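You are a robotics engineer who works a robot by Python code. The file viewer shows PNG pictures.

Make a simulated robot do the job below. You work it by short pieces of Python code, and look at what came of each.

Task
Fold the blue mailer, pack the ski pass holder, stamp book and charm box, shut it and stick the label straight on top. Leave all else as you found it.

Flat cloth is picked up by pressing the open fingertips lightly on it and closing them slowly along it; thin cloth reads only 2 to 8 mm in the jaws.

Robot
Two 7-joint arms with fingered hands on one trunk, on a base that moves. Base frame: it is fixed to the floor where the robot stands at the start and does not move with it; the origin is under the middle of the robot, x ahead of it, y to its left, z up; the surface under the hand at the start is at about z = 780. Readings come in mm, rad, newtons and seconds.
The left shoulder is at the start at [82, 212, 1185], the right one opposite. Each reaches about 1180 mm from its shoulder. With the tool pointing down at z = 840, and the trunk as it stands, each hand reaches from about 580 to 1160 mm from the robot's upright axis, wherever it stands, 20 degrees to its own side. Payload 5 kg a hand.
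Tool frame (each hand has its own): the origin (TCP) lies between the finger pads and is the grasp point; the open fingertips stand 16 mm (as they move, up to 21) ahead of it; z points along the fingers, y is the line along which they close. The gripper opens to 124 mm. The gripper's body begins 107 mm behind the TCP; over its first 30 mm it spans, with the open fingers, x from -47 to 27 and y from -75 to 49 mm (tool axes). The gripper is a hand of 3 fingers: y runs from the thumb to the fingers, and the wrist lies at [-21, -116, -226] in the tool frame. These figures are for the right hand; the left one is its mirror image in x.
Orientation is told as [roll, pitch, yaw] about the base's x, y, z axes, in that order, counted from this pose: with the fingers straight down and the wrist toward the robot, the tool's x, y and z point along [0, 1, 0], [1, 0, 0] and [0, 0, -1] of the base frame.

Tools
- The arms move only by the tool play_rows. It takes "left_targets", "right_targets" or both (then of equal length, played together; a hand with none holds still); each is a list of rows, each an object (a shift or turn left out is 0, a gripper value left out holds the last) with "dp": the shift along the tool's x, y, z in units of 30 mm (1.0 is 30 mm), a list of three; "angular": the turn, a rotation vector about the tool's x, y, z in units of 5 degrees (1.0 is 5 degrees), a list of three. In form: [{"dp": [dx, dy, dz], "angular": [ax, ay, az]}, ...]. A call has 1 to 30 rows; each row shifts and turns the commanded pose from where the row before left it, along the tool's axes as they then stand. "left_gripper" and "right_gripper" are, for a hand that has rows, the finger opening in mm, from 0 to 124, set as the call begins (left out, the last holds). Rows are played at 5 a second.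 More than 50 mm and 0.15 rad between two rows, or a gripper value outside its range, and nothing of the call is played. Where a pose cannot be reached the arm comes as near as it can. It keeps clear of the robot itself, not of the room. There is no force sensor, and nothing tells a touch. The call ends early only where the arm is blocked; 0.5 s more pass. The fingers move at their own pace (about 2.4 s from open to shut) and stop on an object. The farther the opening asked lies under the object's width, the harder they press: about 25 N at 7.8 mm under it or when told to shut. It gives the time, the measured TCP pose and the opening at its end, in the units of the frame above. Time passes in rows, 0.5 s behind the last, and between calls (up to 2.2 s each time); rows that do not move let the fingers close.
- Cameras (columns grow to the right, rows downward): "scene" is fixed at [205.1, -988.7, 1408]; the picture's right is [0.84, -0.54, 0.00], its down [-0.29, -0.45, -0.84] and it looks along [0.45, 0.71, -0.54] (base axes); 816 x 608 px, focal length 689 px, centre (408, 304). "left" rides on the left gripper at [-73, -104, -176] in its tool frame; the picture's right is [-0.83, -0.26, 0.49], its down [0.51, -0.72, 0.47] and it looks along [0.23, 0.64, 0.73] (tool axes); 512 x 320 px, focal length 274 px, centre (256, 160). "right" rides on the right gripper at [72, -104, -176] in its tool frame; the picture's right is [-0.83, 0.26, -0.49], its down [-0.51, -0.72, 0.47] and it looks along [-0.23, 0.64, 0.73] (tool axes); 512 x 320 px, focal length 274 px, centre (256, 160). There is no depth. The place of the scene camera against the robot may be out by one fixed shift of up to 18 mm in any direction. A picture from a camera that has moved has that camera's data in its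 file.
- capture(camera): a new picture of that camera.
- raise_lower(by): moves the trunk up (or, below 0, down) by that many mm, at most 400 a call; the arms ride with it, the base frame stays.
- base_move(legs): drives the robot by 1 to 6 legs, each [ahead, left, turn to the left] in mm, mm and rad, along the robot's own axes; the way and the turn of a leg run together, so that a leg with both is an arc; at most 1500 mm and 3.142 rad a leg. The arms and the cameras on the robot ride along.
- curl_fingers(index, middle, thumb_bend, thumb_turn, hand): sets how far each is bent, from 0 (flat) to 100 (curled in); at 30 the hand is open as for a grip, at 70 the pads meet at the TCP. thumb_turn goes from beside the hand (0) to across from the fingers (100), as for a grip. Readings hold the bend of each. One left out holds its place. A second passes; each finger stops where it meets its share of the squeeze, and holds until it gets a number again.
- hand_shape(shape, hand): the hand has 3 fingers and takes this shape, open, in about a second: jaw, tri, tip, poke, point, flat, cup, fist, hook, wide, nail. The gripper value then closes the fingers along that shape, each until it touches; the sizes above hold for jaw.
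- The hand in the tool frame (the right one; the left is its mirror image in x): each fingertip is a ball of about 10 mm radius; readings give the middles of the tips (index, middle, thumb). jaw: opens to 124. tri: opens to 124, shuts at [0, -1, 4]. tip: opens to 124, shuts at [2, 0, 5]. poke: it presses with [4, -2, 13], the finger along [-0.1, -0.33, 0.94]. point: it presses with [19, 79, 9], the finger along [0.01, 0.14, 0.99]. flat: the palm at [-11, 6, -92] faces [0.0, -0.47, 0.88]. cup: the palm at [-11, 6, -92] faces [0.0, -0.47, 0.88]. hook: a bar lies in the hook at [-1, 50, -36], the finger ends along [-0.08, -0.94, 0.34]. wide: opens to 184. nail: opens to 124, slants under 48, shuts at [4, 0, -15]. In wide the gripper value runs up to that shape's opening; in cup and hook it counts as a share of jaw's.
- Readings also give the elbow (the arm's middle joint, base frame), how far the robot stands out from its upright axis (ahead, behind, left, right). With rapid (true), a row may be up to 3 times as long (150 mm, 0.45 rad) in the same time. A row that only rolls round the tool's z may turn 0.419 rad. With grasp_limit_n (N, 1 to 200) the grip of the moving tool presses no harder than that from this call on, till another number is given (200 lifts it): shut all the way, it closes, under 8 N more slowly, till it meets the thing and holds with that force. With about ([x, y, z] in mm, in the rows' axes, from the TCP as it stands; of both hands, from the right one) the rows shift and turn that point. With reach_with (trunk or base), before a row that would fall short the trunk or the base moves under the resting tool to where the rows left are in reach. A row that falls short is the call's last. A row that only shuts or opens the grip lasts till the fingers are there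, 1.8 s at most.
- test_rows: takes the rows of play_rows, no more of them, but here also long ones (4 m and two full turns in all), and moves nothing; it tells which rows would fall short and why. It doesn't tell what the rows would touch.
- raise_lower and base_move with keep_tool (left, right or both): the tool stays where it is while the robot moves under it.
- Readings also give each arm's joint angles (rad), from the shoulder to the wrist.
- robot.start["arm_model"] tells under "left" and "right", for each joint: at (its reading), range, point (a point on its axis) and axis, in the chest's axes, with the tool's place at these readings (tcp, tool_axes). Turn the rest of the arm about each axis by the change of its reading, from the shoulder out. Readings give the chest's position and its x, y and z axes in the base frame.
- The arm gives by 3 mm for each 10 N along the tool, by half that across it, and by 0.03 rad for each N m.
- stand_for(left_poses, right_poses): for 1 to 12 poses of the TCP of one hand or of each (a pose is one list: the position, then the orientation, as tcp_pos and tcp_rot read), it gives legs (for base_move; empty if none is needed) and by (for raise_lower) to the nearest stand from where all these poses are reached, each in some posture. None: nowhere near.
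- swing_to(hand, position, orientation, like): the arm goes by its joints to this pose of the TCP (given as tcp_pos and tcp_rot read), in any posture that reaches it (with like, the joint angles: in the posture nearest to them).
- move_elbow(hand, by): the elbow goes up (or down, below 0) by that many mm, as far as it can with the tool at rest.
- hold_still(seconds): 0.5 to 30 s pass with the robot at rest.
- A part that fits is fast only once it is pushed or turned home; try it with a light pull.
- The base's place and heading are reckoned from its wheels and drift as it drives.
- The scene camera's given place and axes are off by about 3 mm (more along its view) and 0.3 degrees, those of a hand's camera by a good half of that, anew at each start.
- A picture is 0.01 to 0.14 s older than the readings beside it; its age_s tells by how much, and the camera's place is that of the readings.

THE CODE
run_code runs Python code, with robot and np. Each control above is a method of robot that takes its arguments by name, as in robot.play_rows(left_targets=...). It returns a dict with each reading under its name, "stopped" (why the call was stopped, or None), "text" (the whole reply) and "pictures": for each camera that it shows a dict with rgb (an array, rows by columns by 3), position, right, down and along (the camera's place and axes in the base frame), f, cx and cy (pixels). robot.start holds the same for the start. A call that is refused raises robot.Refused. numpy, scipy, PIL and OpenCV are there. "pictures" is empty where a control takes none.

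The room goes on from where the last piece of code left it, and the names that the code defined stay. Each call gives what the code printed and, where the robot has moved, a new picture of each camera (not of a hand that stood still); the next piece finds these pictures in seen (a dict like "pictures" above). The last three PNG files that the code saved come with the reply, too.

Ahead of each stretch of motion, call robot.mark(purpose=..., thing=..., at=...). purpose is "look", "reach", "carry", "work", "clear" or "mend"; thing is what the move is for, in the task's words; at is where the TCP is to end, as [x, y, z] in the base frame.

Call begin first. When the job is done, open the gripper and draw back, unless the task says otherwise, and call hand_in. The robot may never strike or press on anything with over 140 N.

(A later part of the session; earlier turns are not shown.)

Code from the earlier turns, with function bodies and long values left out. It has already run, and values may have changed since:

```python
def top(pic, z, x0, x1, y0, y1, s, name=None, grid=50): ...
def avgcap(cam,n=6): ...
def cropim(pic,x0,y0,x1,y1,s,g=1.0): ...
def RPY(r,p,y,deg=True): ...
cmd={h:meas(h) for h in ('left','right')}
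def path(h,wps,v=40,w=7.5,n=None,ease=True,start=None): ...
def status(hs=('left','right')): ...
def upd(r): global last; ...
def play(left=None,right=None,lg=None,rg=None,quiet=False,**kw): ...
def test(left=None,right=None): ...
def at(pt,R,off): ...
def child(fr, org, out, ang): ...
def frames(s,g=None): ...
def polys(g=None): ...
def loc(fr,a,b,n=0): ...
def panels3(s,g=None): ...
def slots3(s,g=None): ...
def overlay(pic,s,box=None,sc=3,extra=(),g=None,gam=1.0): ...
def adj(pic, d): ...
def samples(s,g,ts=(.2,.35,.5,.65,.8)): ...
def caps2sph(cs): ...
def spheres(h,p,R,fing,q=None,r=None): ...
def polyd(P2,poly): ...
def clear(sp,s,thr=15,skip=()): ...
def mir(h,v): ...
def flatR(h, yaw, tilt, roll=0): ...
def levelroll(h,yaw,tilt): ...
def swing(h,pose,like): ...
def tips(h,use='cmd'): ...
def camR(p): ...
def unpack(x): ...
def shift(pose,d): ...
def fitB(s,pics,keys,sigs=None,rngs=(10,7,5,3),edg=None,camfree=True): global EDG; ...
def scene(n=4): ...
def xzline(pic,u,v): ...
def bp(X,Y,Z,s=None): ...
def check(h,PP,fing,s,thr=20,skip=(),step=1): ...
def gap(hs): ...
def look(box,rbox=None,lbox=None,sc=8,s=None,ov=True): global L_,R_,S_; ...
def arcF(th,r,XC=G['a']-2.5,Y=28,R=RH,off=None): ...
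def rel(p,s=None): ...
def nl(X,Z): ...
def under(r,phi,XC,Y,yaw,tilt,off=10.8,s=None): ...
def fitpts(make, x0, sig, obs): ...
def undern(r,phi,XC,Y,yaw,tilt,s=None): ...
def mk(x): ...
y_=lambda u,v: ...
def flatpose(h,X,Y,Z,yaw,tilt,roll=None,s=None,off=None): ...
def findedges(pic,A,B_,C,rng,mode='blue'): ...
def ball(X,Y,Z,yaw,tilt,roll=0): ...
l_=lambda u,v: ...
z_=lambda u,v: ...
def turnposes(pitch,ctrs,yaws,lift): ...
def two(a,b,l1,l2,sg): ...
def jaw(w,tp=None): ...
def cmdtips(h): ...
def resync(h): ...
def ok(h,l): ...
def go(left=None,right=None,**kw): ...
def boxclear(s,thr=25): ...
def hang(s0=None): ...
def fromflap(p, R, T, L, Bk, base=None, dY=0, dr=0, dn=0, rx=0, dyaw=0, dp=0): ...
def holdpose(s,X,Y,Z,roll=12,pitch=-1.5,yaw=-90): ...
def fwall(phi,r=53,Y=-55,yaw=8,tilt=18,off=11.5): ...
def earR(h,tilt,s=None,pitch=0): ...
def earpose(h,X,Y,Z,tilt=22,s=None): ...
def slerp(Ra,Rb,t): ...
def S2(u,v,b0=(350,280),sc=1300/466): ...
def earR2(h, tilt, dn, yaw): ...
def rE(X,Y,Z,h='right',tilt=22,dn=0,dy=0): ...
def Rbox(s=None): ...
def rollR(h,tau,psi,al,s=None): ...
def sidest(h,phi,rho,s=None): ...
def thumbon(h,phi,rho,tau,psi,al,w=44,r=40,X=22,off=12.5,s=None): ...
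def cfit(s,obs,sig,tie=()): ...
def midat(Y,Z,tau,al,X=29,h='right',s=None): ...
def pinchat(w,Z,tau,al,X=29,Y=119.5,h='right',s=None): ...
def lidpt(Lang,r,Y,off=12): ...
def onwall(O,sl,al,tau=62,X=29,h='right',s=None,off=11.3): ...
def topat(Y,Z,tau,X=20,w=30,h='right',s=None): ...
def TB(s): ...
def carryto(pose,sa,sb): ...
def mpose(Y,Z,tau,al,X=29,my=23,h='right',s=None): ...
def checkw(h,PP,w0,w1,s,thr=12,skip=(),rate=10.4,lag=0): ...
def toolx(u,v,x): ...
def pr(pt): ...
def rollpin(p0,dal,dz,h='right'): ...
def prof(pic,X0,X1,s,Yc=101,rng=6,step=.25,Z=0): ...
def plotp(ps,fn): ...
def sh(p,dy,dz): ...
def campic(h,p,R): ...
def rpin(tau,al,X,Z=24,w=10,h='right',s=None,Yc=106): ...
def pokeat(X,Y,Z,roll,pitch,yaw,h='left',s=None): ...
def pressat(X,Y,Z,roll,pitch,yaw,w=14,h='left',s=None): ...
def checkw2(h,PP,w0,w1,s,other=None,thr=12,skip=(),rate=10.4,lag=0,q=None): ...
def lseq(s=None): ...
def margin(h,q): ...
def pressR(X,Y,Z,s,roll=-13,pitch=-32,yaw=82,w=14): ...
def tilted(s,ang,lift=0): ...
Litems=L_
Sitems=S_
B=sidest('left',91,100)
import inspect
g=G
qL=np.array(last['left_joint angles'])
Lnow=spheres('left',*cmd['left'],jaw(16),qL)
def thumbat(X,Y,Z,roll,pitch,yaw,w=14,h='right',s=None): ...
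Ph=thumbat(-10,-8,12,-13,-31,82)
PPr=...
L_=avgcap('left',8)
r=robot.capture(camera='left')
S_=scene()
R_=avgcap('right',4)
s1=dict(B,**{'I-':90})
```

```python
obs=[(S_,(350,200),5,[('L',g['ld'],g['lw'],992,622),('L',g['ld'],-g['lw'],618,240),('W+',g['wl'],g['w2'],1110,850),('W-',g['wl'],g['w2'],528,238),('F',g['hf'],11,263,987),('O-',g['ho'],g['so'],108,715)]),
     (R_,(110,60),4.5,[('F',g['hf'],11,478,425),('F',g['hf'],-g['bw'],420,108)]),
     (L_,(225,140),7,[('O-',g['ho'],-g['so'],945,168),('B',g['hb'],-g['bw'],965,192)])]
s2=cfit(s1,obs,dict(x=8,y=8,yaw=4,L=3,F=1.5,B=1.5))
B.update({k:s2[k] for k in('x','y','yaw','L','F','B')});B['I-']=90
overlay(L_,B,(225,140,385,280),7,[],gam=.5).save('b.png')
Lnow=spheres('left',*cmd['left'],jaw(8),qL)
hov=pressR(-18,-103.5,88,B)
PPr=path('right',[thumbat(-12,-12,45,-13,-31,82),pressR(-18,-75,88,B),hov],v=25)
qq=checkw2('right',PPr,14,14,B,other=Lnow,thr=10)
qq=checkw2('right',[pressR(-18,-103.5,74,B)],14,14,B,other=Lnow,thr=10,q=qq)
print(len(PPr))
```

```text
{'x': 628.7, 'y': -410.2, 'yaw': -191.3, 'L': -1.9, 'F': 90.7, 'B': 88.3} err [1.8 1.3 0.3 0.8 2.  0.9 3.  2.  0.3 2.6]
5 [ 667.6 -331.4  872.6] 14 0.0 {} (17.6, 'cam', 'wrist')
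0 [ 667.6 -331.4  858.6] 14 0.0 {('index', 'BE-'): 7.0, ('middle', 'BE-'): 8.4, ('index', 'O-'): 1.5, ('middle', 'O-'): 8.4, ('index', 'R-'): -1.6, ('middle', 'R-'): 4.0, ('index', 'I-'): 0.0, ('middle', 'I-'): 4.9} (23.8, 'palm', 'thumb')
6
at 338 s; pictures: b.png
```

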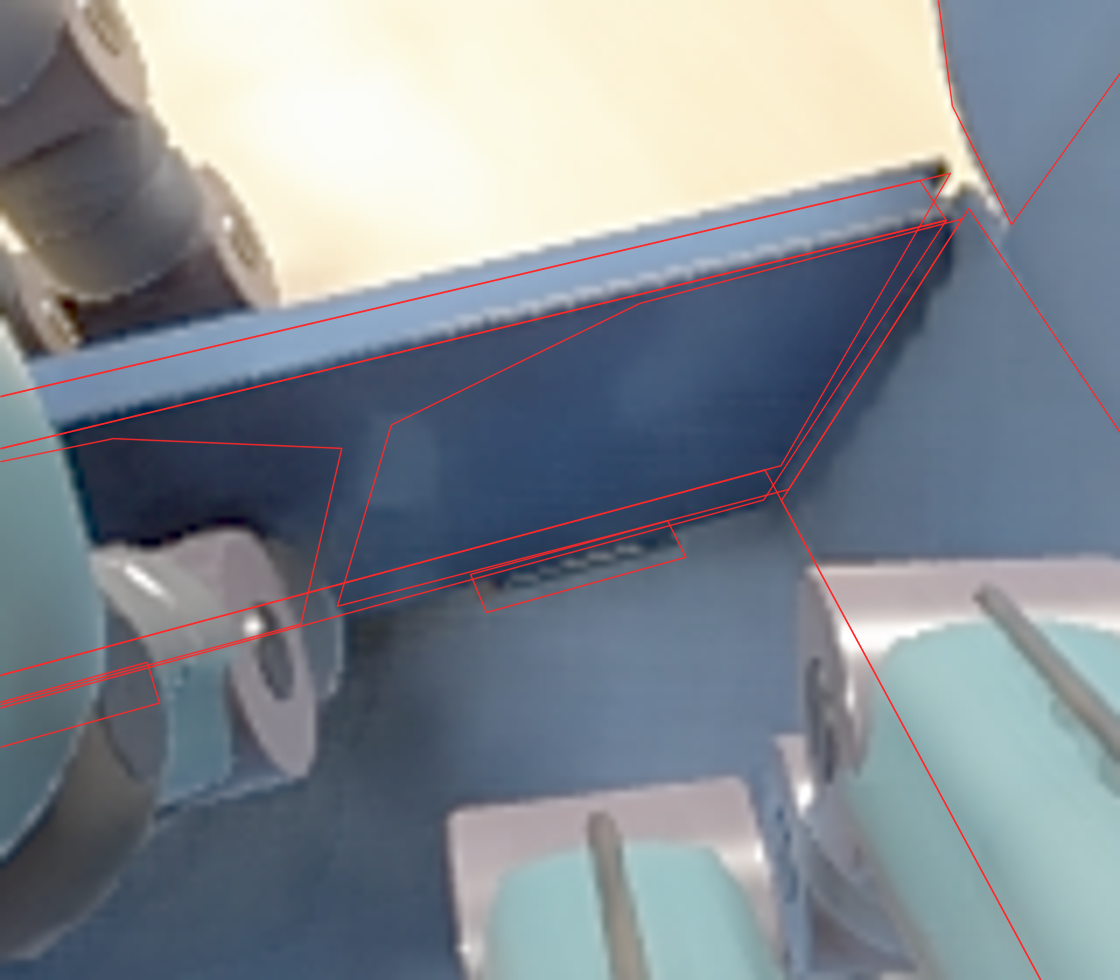

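```python
hov=pressR(-18,-105,87,B)
PPr=path('right',[thumbat(-12,-12,45,-13,-31,82),pressR(-18,-78,86,B),hov],v=25)
robot.mark(purpose='reach',thing='top of the left side wall of the blue mailer',at=hov[0].tolist())
go(left=[cmd['left']],right=PPr,lg=4,grasp_limit_n=20)
print([rel(t).round(1) for t in tips('left','meas')],[rel(t).round(1) for t in tips('right','meas')])
look((350,250,510,400),(110,110,310,310),(190,100,400,290))
```

```text
left tcp [ 634.  -306.4  819.6] rpy [-33.1   3.7  76.4] | off cmd [-0.1 -0.6  0.8] [ 0.3 -0.1  0.1] | open 10.8 wide [69.0, 69.0, 67.0, 100.0]
   tips [[-8.2, 13.5, 4.0], [15.7, 11.8, 4.3], [-0.8, -12.5, 1.8]] -> [[646.0, -295.4, 819.8], [626.1, -293.2, 806.7], [632.7, -319.0, 819.3]] q [1.356, 0.45, -1.037, 1.883, 0.122, -1.958, 2.403] elbow [270.6, 6.9, 891.8]
right tcp [ 668.4 -330.5  871.2] rpy [-12.7 -31.9  70.5] | off cmd [ 0.5 -0.6 -0.4] [ 0.   0.3 -0. ] | open 14.2 wide [66.0, 66.0, 66.0, 100.0]
   tips [[8.7, 17.6, 4.9], [-15.7, 17.1, 4.2], [-0.1, -18.5, 4.5]] -> [[667.6, -310.6, 874.8], [688.7, -321.9, 879.7], [664.9, -343.5, 857.7]] q [1.834, 0.693, -1.576, 1.696, 1.445, -0.199, -0.319] elbow [311.7, -878.0, 1075.2]
[array([   5.6, -116. ,   31.5]), array([  25.5, -114.2,   18.4]), array([ 14. , -90.2,  31. ])] [array([ -18.6, -105.3,   86.5]), array([-41.5, -98.3,  91.4]), array([-22.4, -72.5,  69.4])]
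at 340 s; pictures: scene, right, left, a.png, b.png, c.png
```

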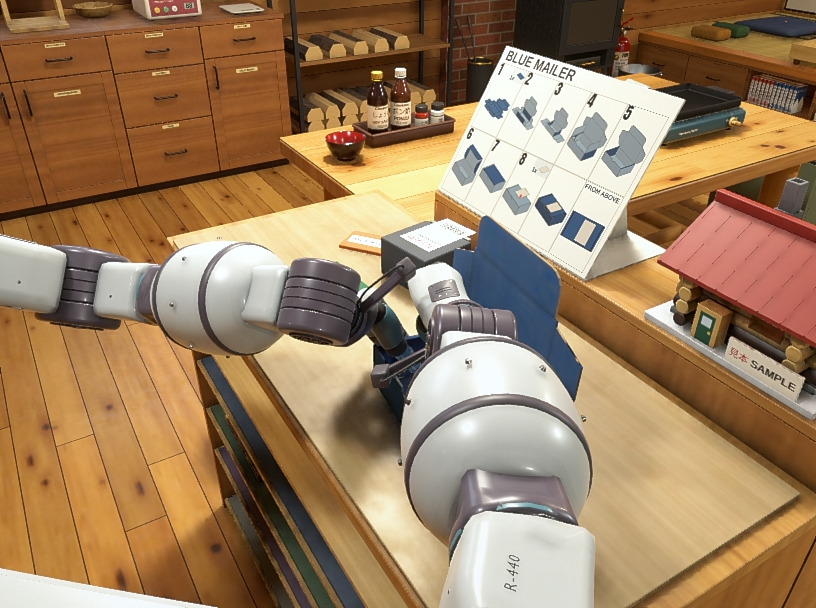

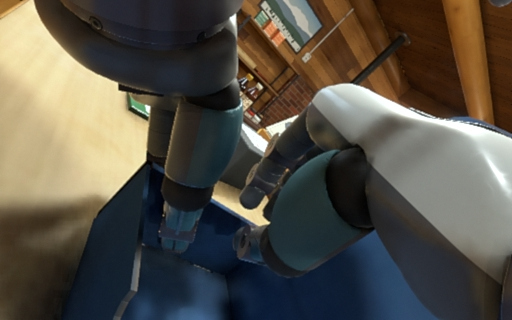

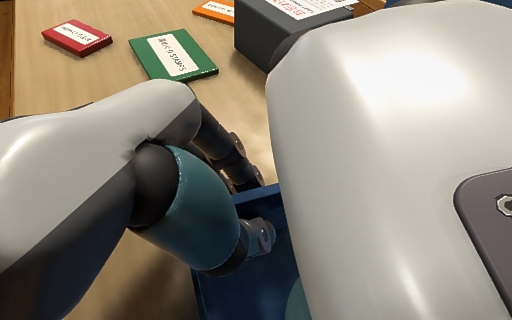

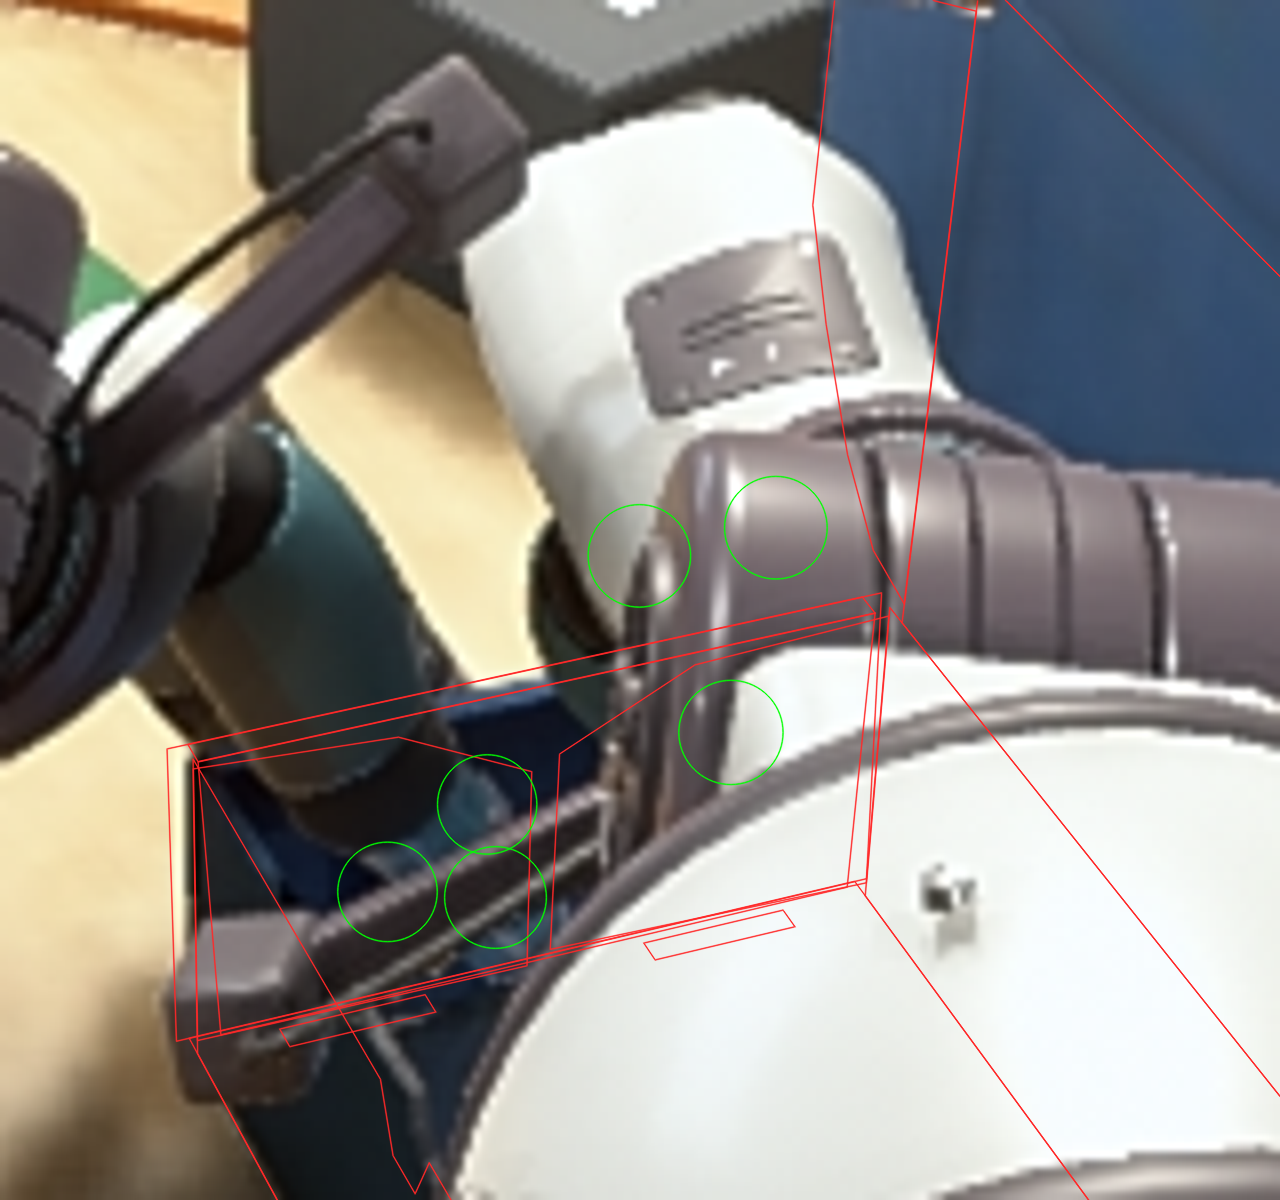

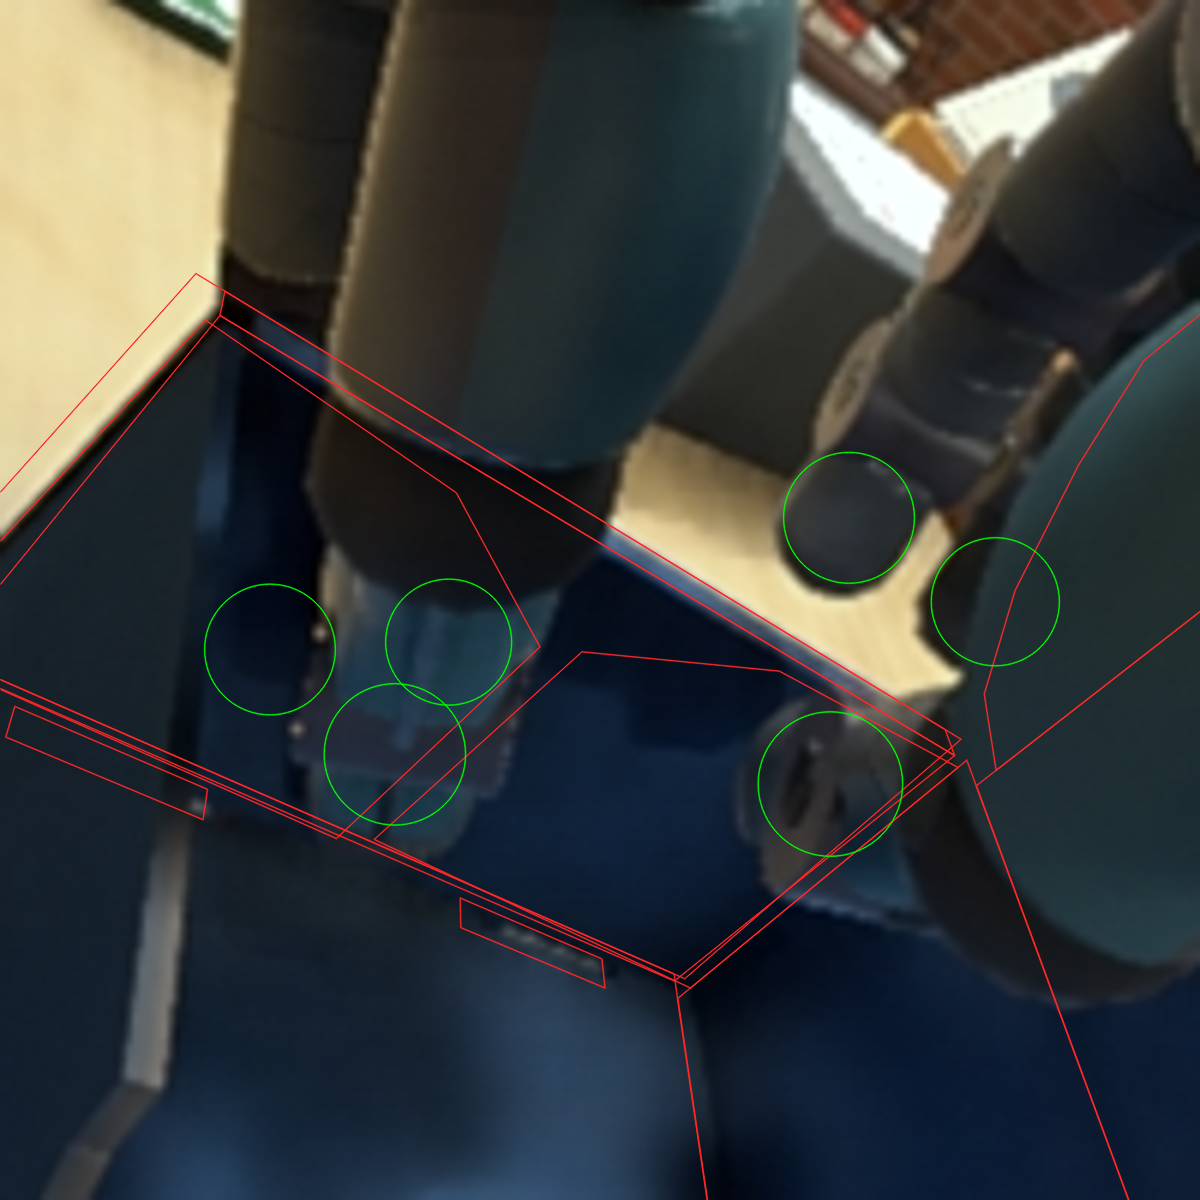

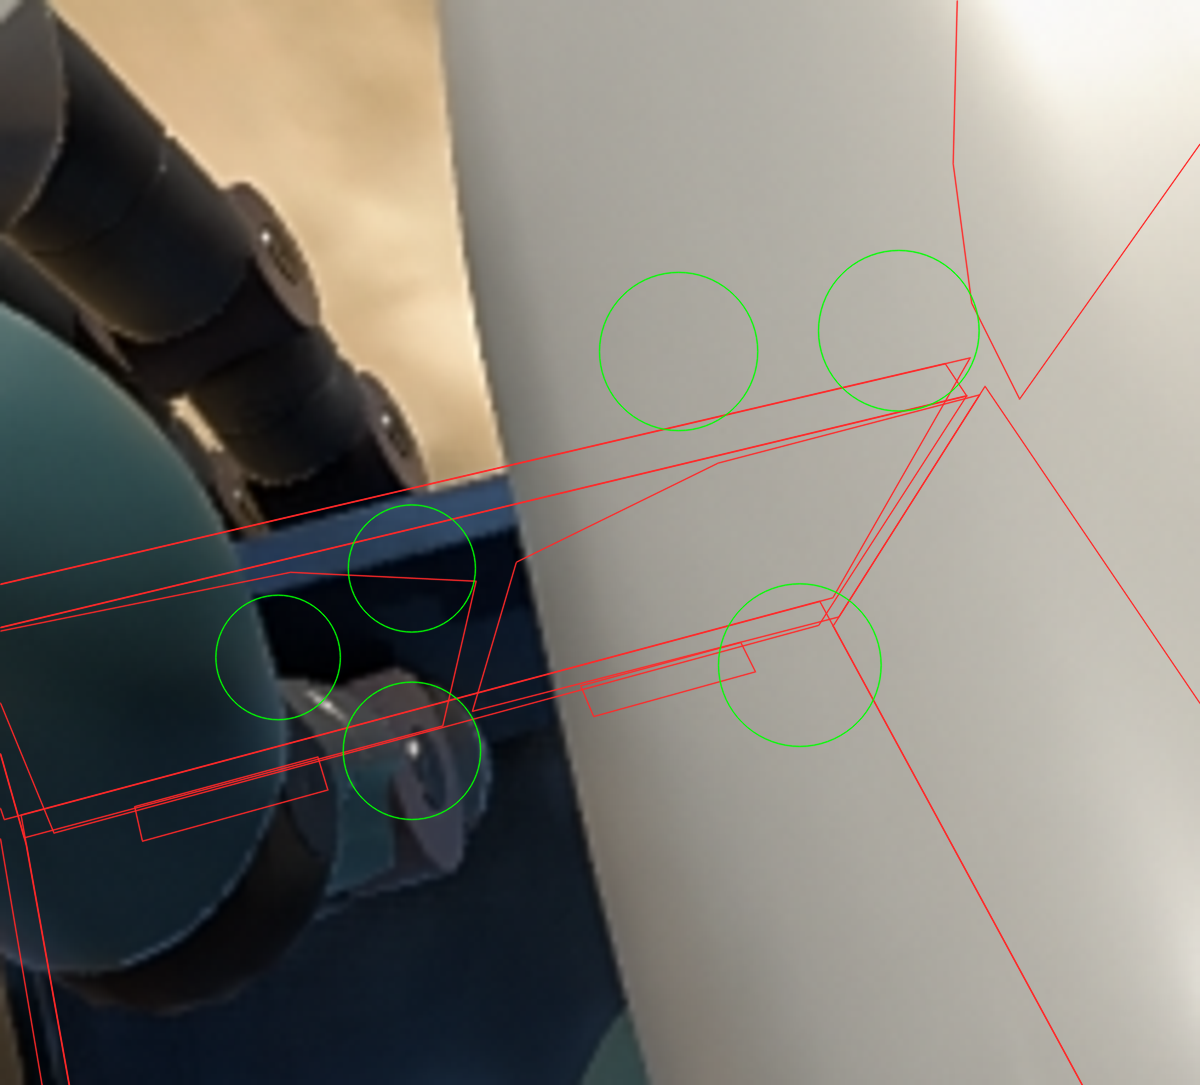

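```python
P1=pressR(-18,-103.5,79,B);P2=pressR(-18,-103.5,67,B)
robot.mark(purpose='work',thing='top of the left side wall of the blue mailer',at=P2[0].tolist())
go(right=path('right',[P1],n=1)+path('right',[P2],n=4,start=P1)+[P2]*3)
status(['left'])
print([rel(t).round(1) for t in tips('right','meas')])
look(None,(110,110,310,310),None,ov=False)
R_=avgcap('right',6);cropim(R_,130,150,260,300,8,.5).save('b.png')
```

```text
right tcp [ 666.5 -329.4  857.6] rpy [-12.8 -32.7  70.4] | off cmd [-1.1  2.   6. ] [ 0.7 -0.  -0.2] | open 14.1 wide [65.0, 66.0, 66.0, 100.0]
   tips [[7.8, 17.3, 5.1], [-16.5, 16.4, 3.9], [-0.1, -18.5, 4.5]] -> [[666.5, -310.1, 861.3], [687.1, -322.0, 866.3], [663.1, -342.2, 843.9]] q [1.812, 0.689, -1.578, 1.684, 1.468, -0.173, -0.358] elbow [305.2, -876.8, 1067.2]
left tcp [ 633.5 -306.4  819.2] rpy [-33.1   3.8  76.4] | off cmd [-0.6 -0.6  0.4] [ 0.2 -0.2  0. ] | open 7.8 wide [69.0, 69.0, 68.0, 100.0]
   tips [[-8.2, 13.5, 4.0], [15.8, 12.5, 4.3], [0.3, -13.1, 2.2]] -> [[645.5, -295.4, 819.4], [625.7, -292.5, 806.2], [631.3, -319.5, 818.1]] q [1.356, 0.45, -1.037, 1.883, 0.122, -1.957, 2.403] elbow [270.6, 6.9, 891.8]
[array([ -17.4, -105.6,   73. ]), array([-40., -98.,  78.]), array([-20.4, -73.4,  55.6])]
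at 342 s; pictures: scene, right, left, b.png
```

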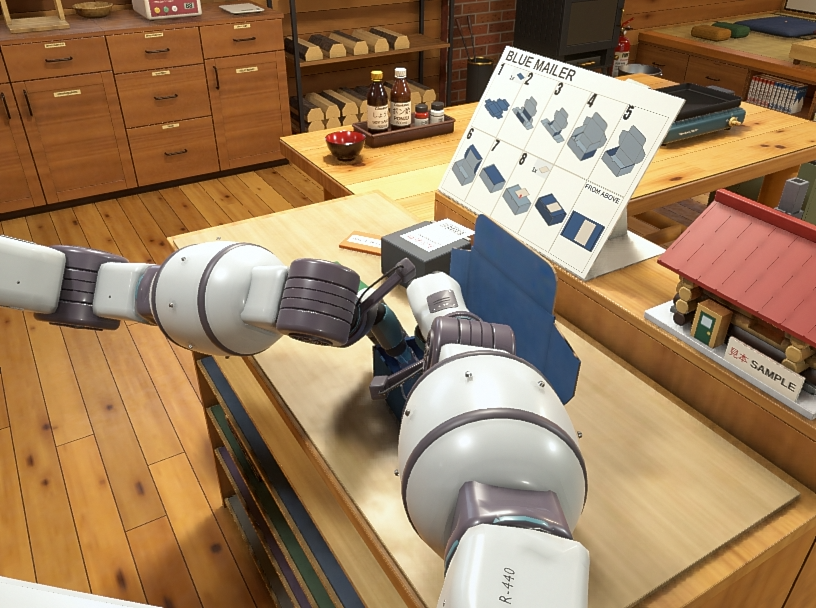

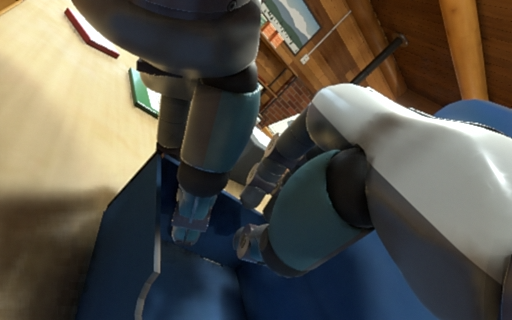

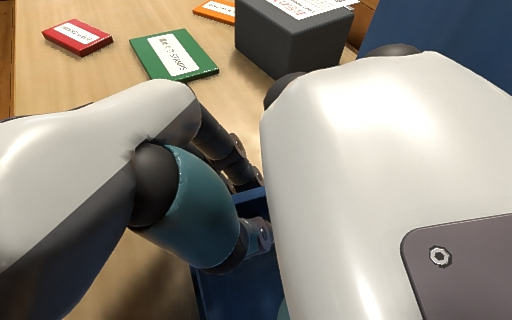

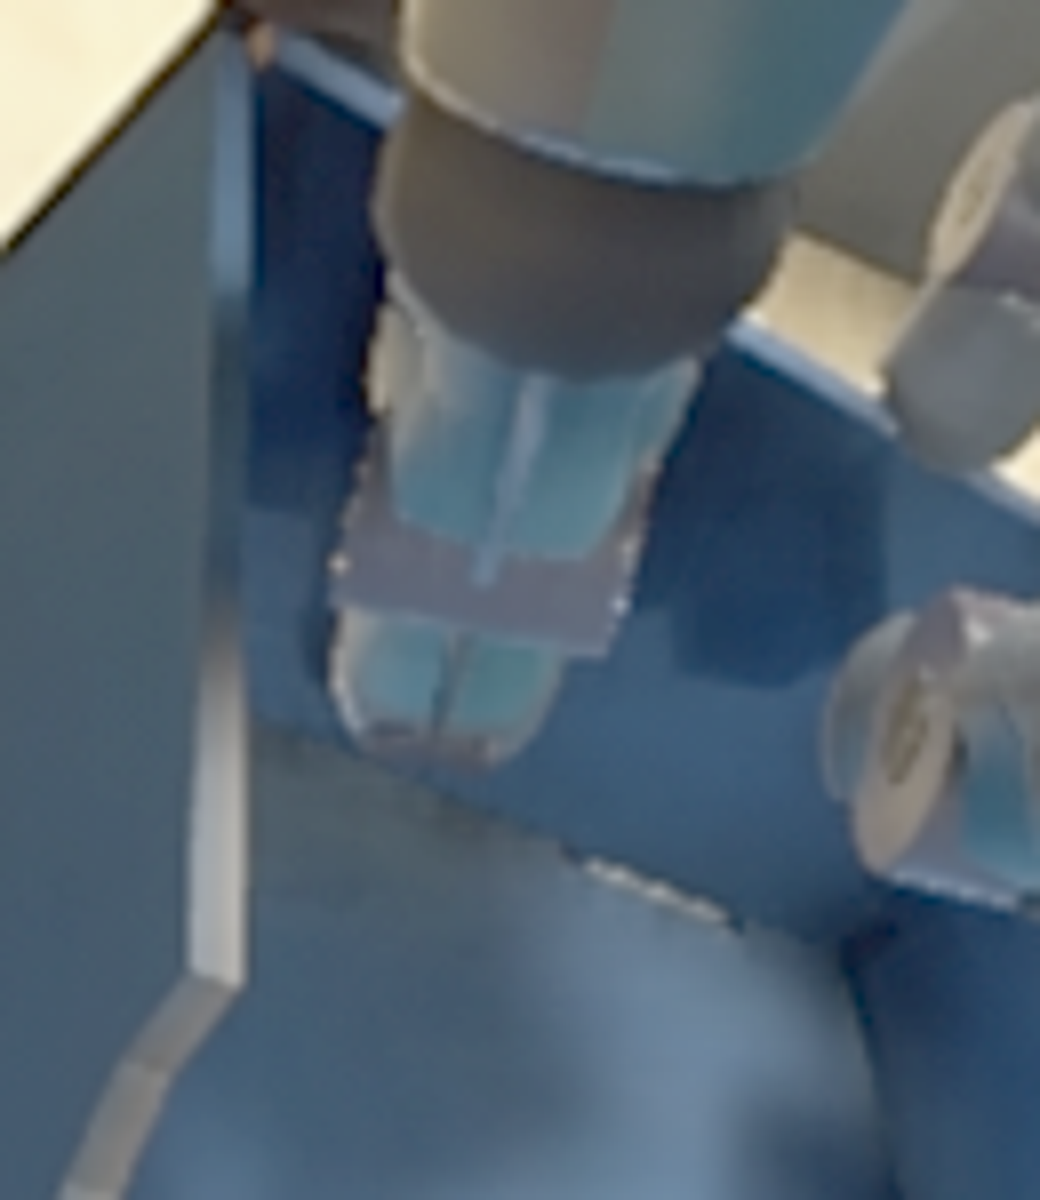

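```python
P3=pressR(-18,-103.5,63,B)
go(right=path('right',[P3],n=2)+[P3]*10)
print([rel(t).round(1) for t in tips('right','meas')])
Ra=avgcap('right',6)
go(left=[cmd['left']]*2,right=[P3]*2,lg=22)
print([rel(t).round(1) for t in tips('right','meas')])
Rb=avgcap('right',6)
cropim(Ra,130,150,260,300,7,.5).save('a.png');cropim(Rb,130,150,260,300,7,.5).save('b.png')
```

```text
right tcp [ 667.  -329.6  857.4] rpy [-12.9 -32.9  70.5] | off cmd [-0.6  1.8  9.8] [ 0.9 -0.3 -0.2] | open 14.6 wide [66.0, 66.0, 66.0, 100.0]
   tips [[7.8, 17.3, 5.1], [-15.3, 16.3, 4.4], [-0.1, -18.5, 4.5]] -> [[667.0, -310.3, 861.2], [686.7, -321.6, 865.5], [663.6, -342.4, 843.7]] q [1.808, 0.689, -1.576, 1.682, 1.473, -0.168, -0.367] elbow [306.6, -876.5, 1063.4]
[array([ -17.9, -105.5,   72.9]), array([-39.5, -98.3,  77.2]), array([-20.9, -73.4,  55.4])]
left tcp [ 635.2 -306.3  820.1] rpy [-33.    3.8  76.4] | off cmd [ 1.1 -0.5  1.3] [ 0.2 -0.  -0. ] | open 23.5 wide [63.0, 63.0, 62.0, 100.0]
   tips [[-8.6, 21.2, 4.1], [16.4, 20.7, 5.1], [0.0, -22.0, 3.1]] -> [[649.4, -287.9, 819.9], [629.2, -284.5, 805.5], [631.6, -328.2, 819.0]] q [1.356, 0.45, -1.035, 1.88, 0.122, -1.953, 2.402] elbow [270.6, 6.9, 891.8]
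right tcp [ 666.7 -329.8  857.3] rpy [-12.9 -32.9  70.5] | off cmd [-0.9  1.6  9.7] [ 0.9 -0.3 -0.2] | open 13.2 wide [65.0, 65.0, 66.0, 100.0]
   tips [[8.4, 17.4, 4.7], [-15.7, 17.6, 4.7], [-0.1, -18.5, 4.5]] -> [[666.0, -310.3, 861.3], [687.2, -320.8, 866.0], [663.3, -342.6, 843.6]] q [1.808, 0.689, -1.576, 1.682, 1.471, -0.168, -0.365] elbow [306.6, -876.5, 1063.4]
[array([ -17. , -105.3,   73. ]), array([-39.9, -99.2,  77.7]), array([-20.7, -73.1,  55.3])]
at 347 s; pictures: scene, left, a.png, b.png
```

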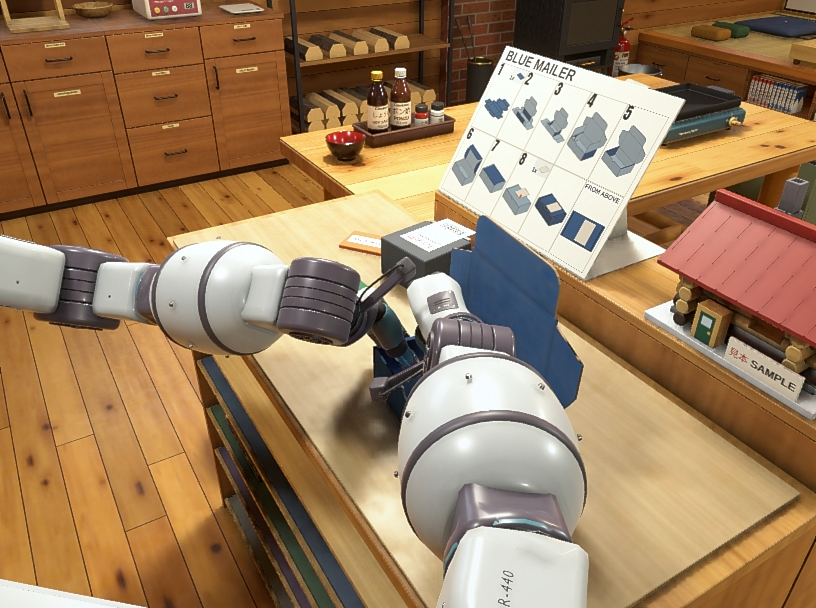

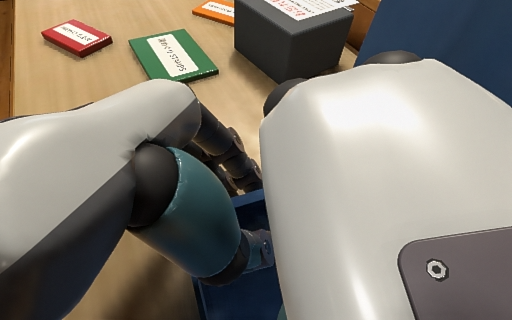

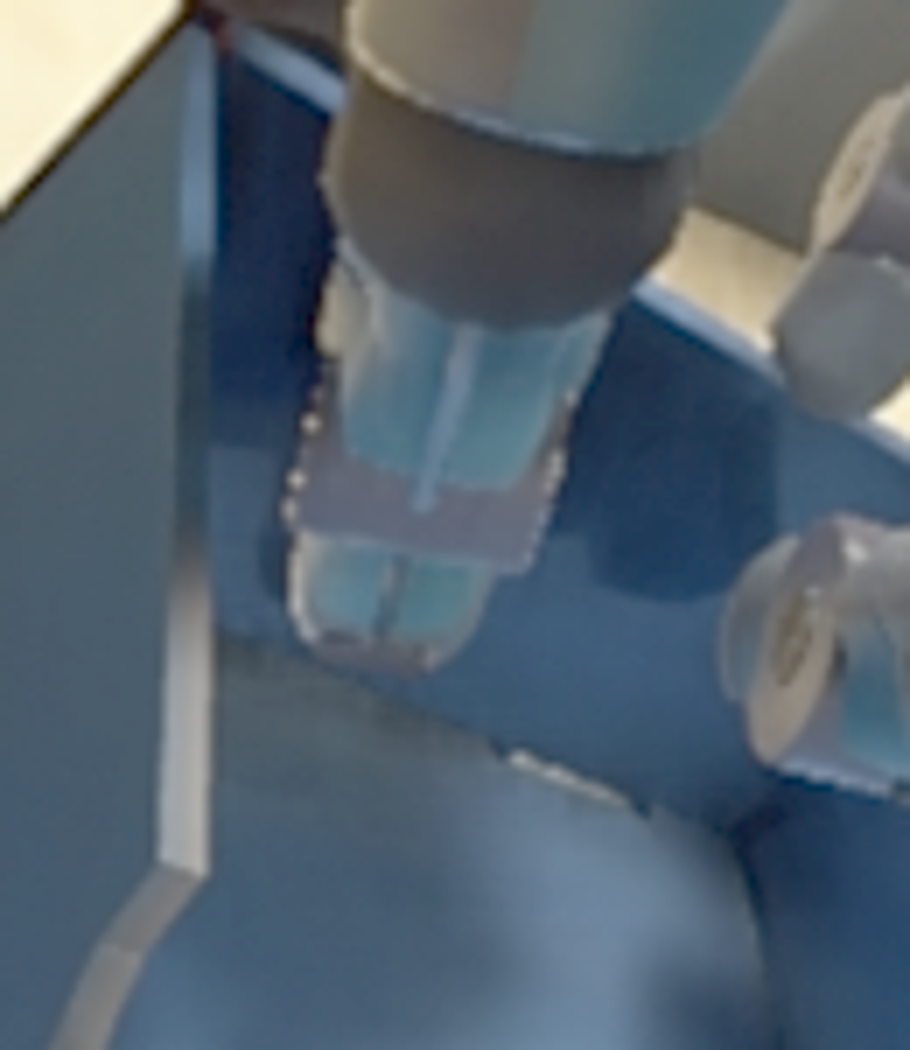

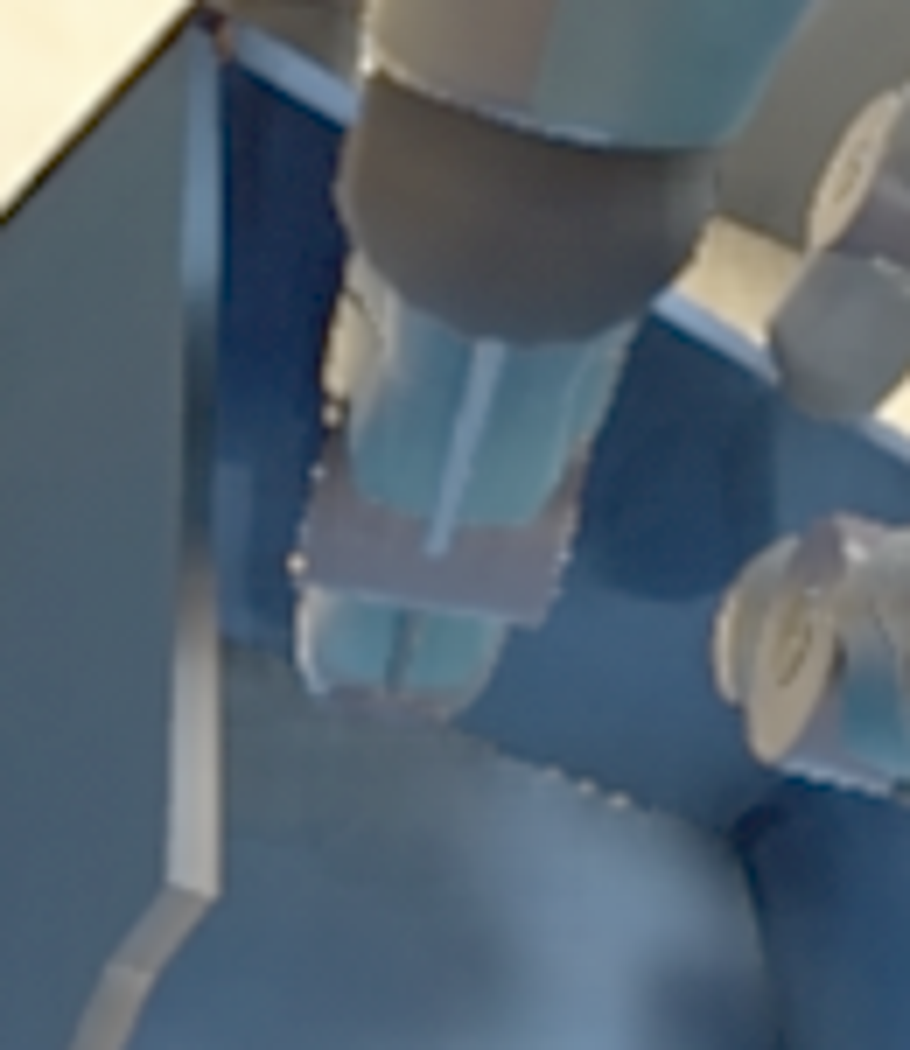

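```python
S_=scene();cropim(S_,430,200,600,430,5,.8).save('a.png')
cropim(Litems,0,0,512,320,2.5,1).save('b.png')
cropim(Sitems,220,180,490,330,4.8,1).save('c.png')
for n in ['Litems','Ldisp','Ldisp2','Ldisp3','Ldisp4','L_']:
    p=globals()[n];print(n,np.round(p['position']),np.round(p['along'],2))
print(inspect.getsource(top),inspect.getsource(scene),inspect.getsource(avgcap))
```

```text
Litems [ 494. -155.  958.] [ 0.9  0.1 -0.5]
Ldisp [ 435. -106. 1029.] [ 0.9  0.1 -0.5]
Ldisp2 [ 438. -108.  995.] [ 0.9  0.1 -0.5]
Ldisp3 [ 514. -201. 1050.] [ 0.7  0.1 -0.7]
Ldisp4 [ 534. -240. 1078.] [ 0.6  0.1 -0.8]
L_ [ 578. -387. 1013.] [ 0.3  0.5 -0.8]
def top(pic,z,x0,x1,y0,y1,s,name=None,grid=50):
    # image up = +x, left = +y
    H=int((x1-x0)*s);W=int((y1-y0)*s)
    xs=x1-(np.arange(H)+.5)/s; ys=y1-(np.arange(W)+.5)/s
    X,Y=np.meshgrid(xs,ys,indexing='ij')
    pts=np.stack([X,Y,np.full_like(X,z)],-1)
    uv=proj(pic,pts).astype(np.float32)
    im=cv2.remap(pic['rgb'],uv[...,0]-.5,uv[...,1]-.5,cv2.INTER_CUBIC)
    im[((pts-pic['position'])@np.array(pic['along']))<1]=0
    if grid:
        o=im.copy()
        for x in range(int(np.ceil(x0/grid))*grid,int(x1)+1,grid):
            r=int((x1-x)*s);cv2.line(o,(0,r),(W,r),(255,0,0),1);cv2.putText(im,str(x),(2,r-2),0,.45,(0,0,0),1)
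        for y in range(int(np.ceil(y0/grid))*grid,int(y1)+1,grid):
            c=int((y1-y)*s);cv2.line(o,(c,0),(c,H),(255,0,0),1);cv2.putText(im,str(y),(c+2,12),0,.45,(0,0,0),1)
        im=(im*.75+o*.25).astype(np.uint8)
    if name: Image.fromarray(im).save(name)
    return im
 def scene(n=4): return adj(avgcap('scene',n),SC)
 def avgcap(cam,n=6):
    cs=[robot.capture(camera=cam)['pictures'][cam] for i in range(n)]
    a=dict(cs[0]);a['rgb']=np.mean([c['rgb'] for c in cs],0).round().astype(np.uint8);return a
at 347 s; pictures: a.png, b.png, c.png
```

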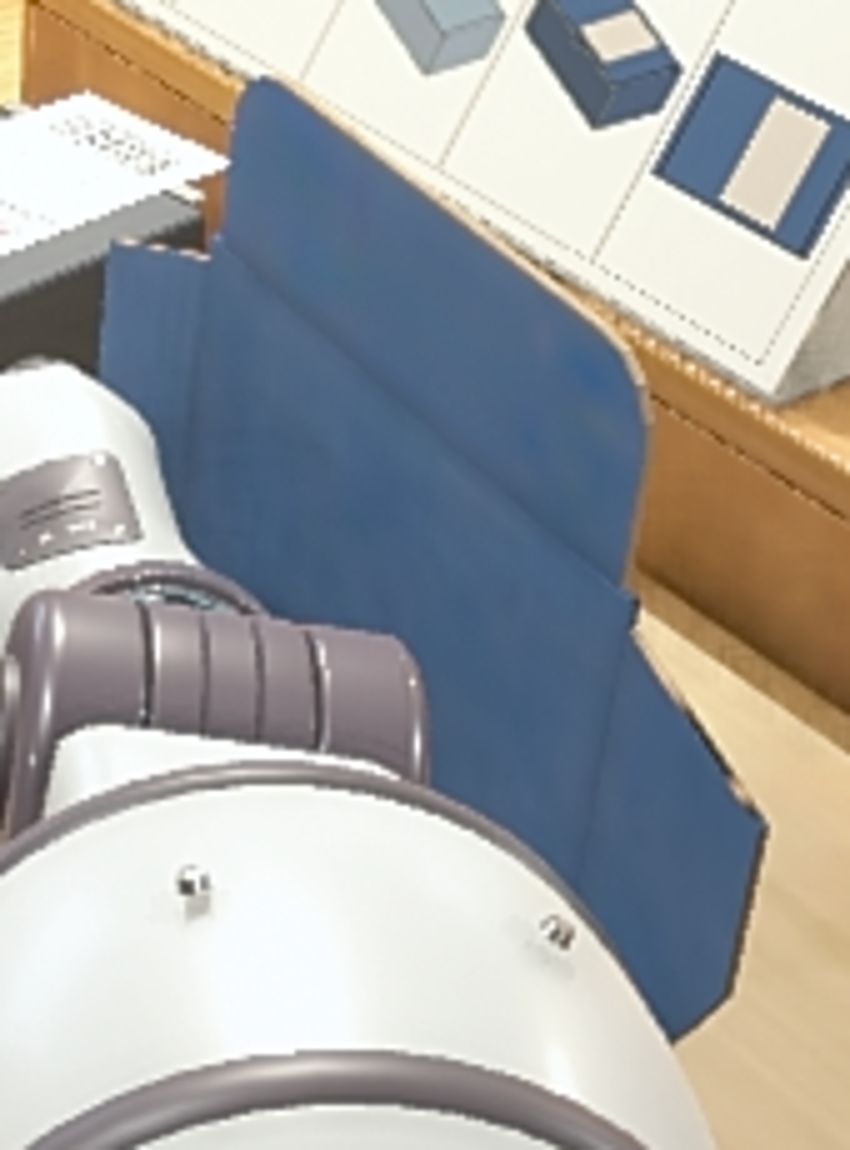

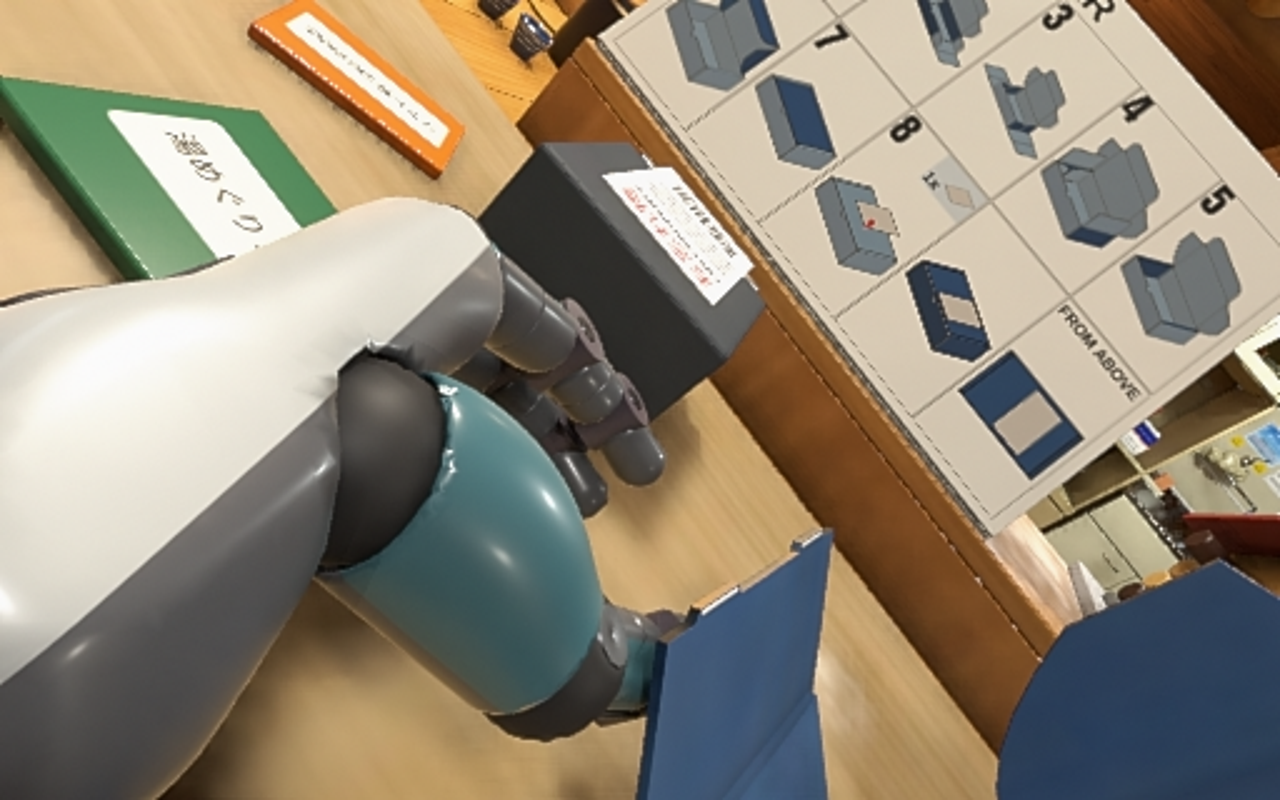

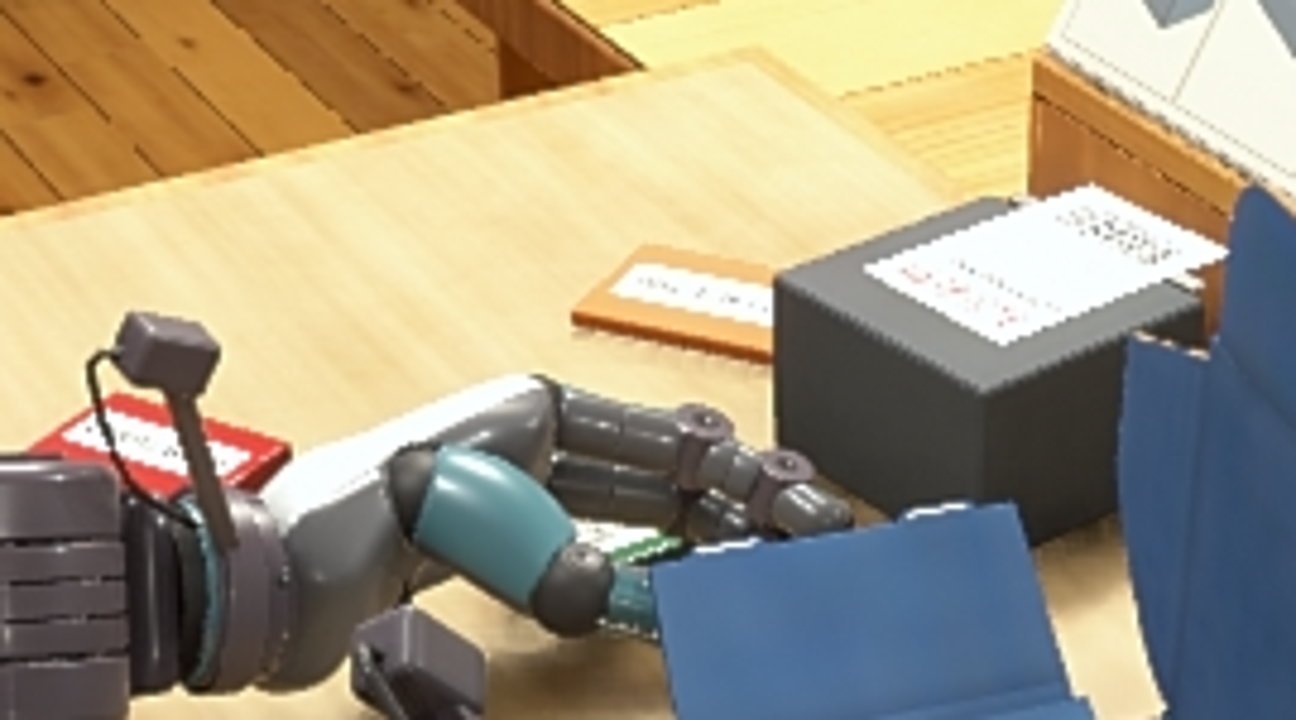

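```python
R_=avgcap('right',4)
obs=[(S_,(430,200),5,[('L',g['ld'],g['lw'],636,598),('L',g['ld'],-g['lw'],214,238),('W+',g['wl'],g['w2'],766,826),('W-',g['wl'],g['w2'],112,243)]),
     (Rb,(130,150),7,[('F',g['hf'],-11,192,892),('F',g['hf'],-g['bw'],203,18)])]
s2=cfit(B,obs,dict(x=8,y=8,yaw=5,L=3,F=1,B=1))
B.update({k:s2[k] for k in('x','y','yaw','L','F','B')})
def handR(roll,pitch,yaw,s=None): return RPY(roll,pitch,yaw+(s or B)['yaw']+180)
Pst=(bp(-15,225,160),handR(0,-55,92))
p0,R0=cmd['right']
w1=(p0+[0,0,14],R0);w2=(p0+Rbox()@np.array([0,40,36]),R0)
w3=(bp(-8,90,135),slerp(R0,Pst[1],.6))
PPr=path('right',[w1],n=1)+path('right',[w2,w3,Pst],v=35,w=8,start=w1)
Lnow=spheres('left',*cmd['left'],jaw(23),qL)
qq=checkw2('right',PPr,14,40,B,other=Lnow,thr=12,lag=-2);print(qq.round(2),len(PPr))
```

```text
{'x': 634.8, 'y': -414.2, 'yaw': -187.8, 'L': -1.5, 'F': 90.7, 'B': 88.3} err [2.1 1.4 0.8 1.7 0.3 0.5]
0 [ 667.6 -331.4  861.6] 14 0.0 {('index', 'BE-'): 9.8, ('middle', 'BE-'): 11.1, ('index', 'O-'): 3.5, ('middle', 'O-'): 10.6, ('index', 'R-'): 1.4, ('middle', 'R-'): 6.6, ('index', 'I-'): 3.1, ('middle', 'I-'): 7.7} (23.3, 'cam', 'wrist')
3 [ 654.6 -405.4  896.5] 35 0.0 {} (23.9, 'palm', 'cam')
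[ 1.1  0.6 -0.1  1.3  2.1 -1.5 -1.2] 12
at 347 s; pictures: none, as the robot has not moved
```

```python
robot.mark(purpose='clear',thing='left side wall of the blue mailer',at=Pst[0].tolist())
go(right=PPr)
look((340,200,620,500),(0,0,512,320),(190,100,400,290))
```

```text
right tcp [ 620.2 -638.8  944.9] rpy [  0.  -55.3  84.4] | off cmd [ 1.1  0.4 -3.4] [ 0.3 -0.   0.2] | open 13.3 wide [65.0, 65.0, 66.0, 100.0]
   tips [[8.4, 17.4, 4.7], [-15.7, 17.6, 4.7], [-0.1, -18.5, 4.5]] -> [[613.2, -624.3, 956.5], [637.2, -626.5, 956.7], [619.6, -645.6, 927.1]] q [1.227, 0.799, -0.508, 1.321, 2.503, -1.316, -1.433] elbow [176.9, -928.9, 933.8]
at 350 s; pictures: scene, right, a.png, b.png, c.png
```

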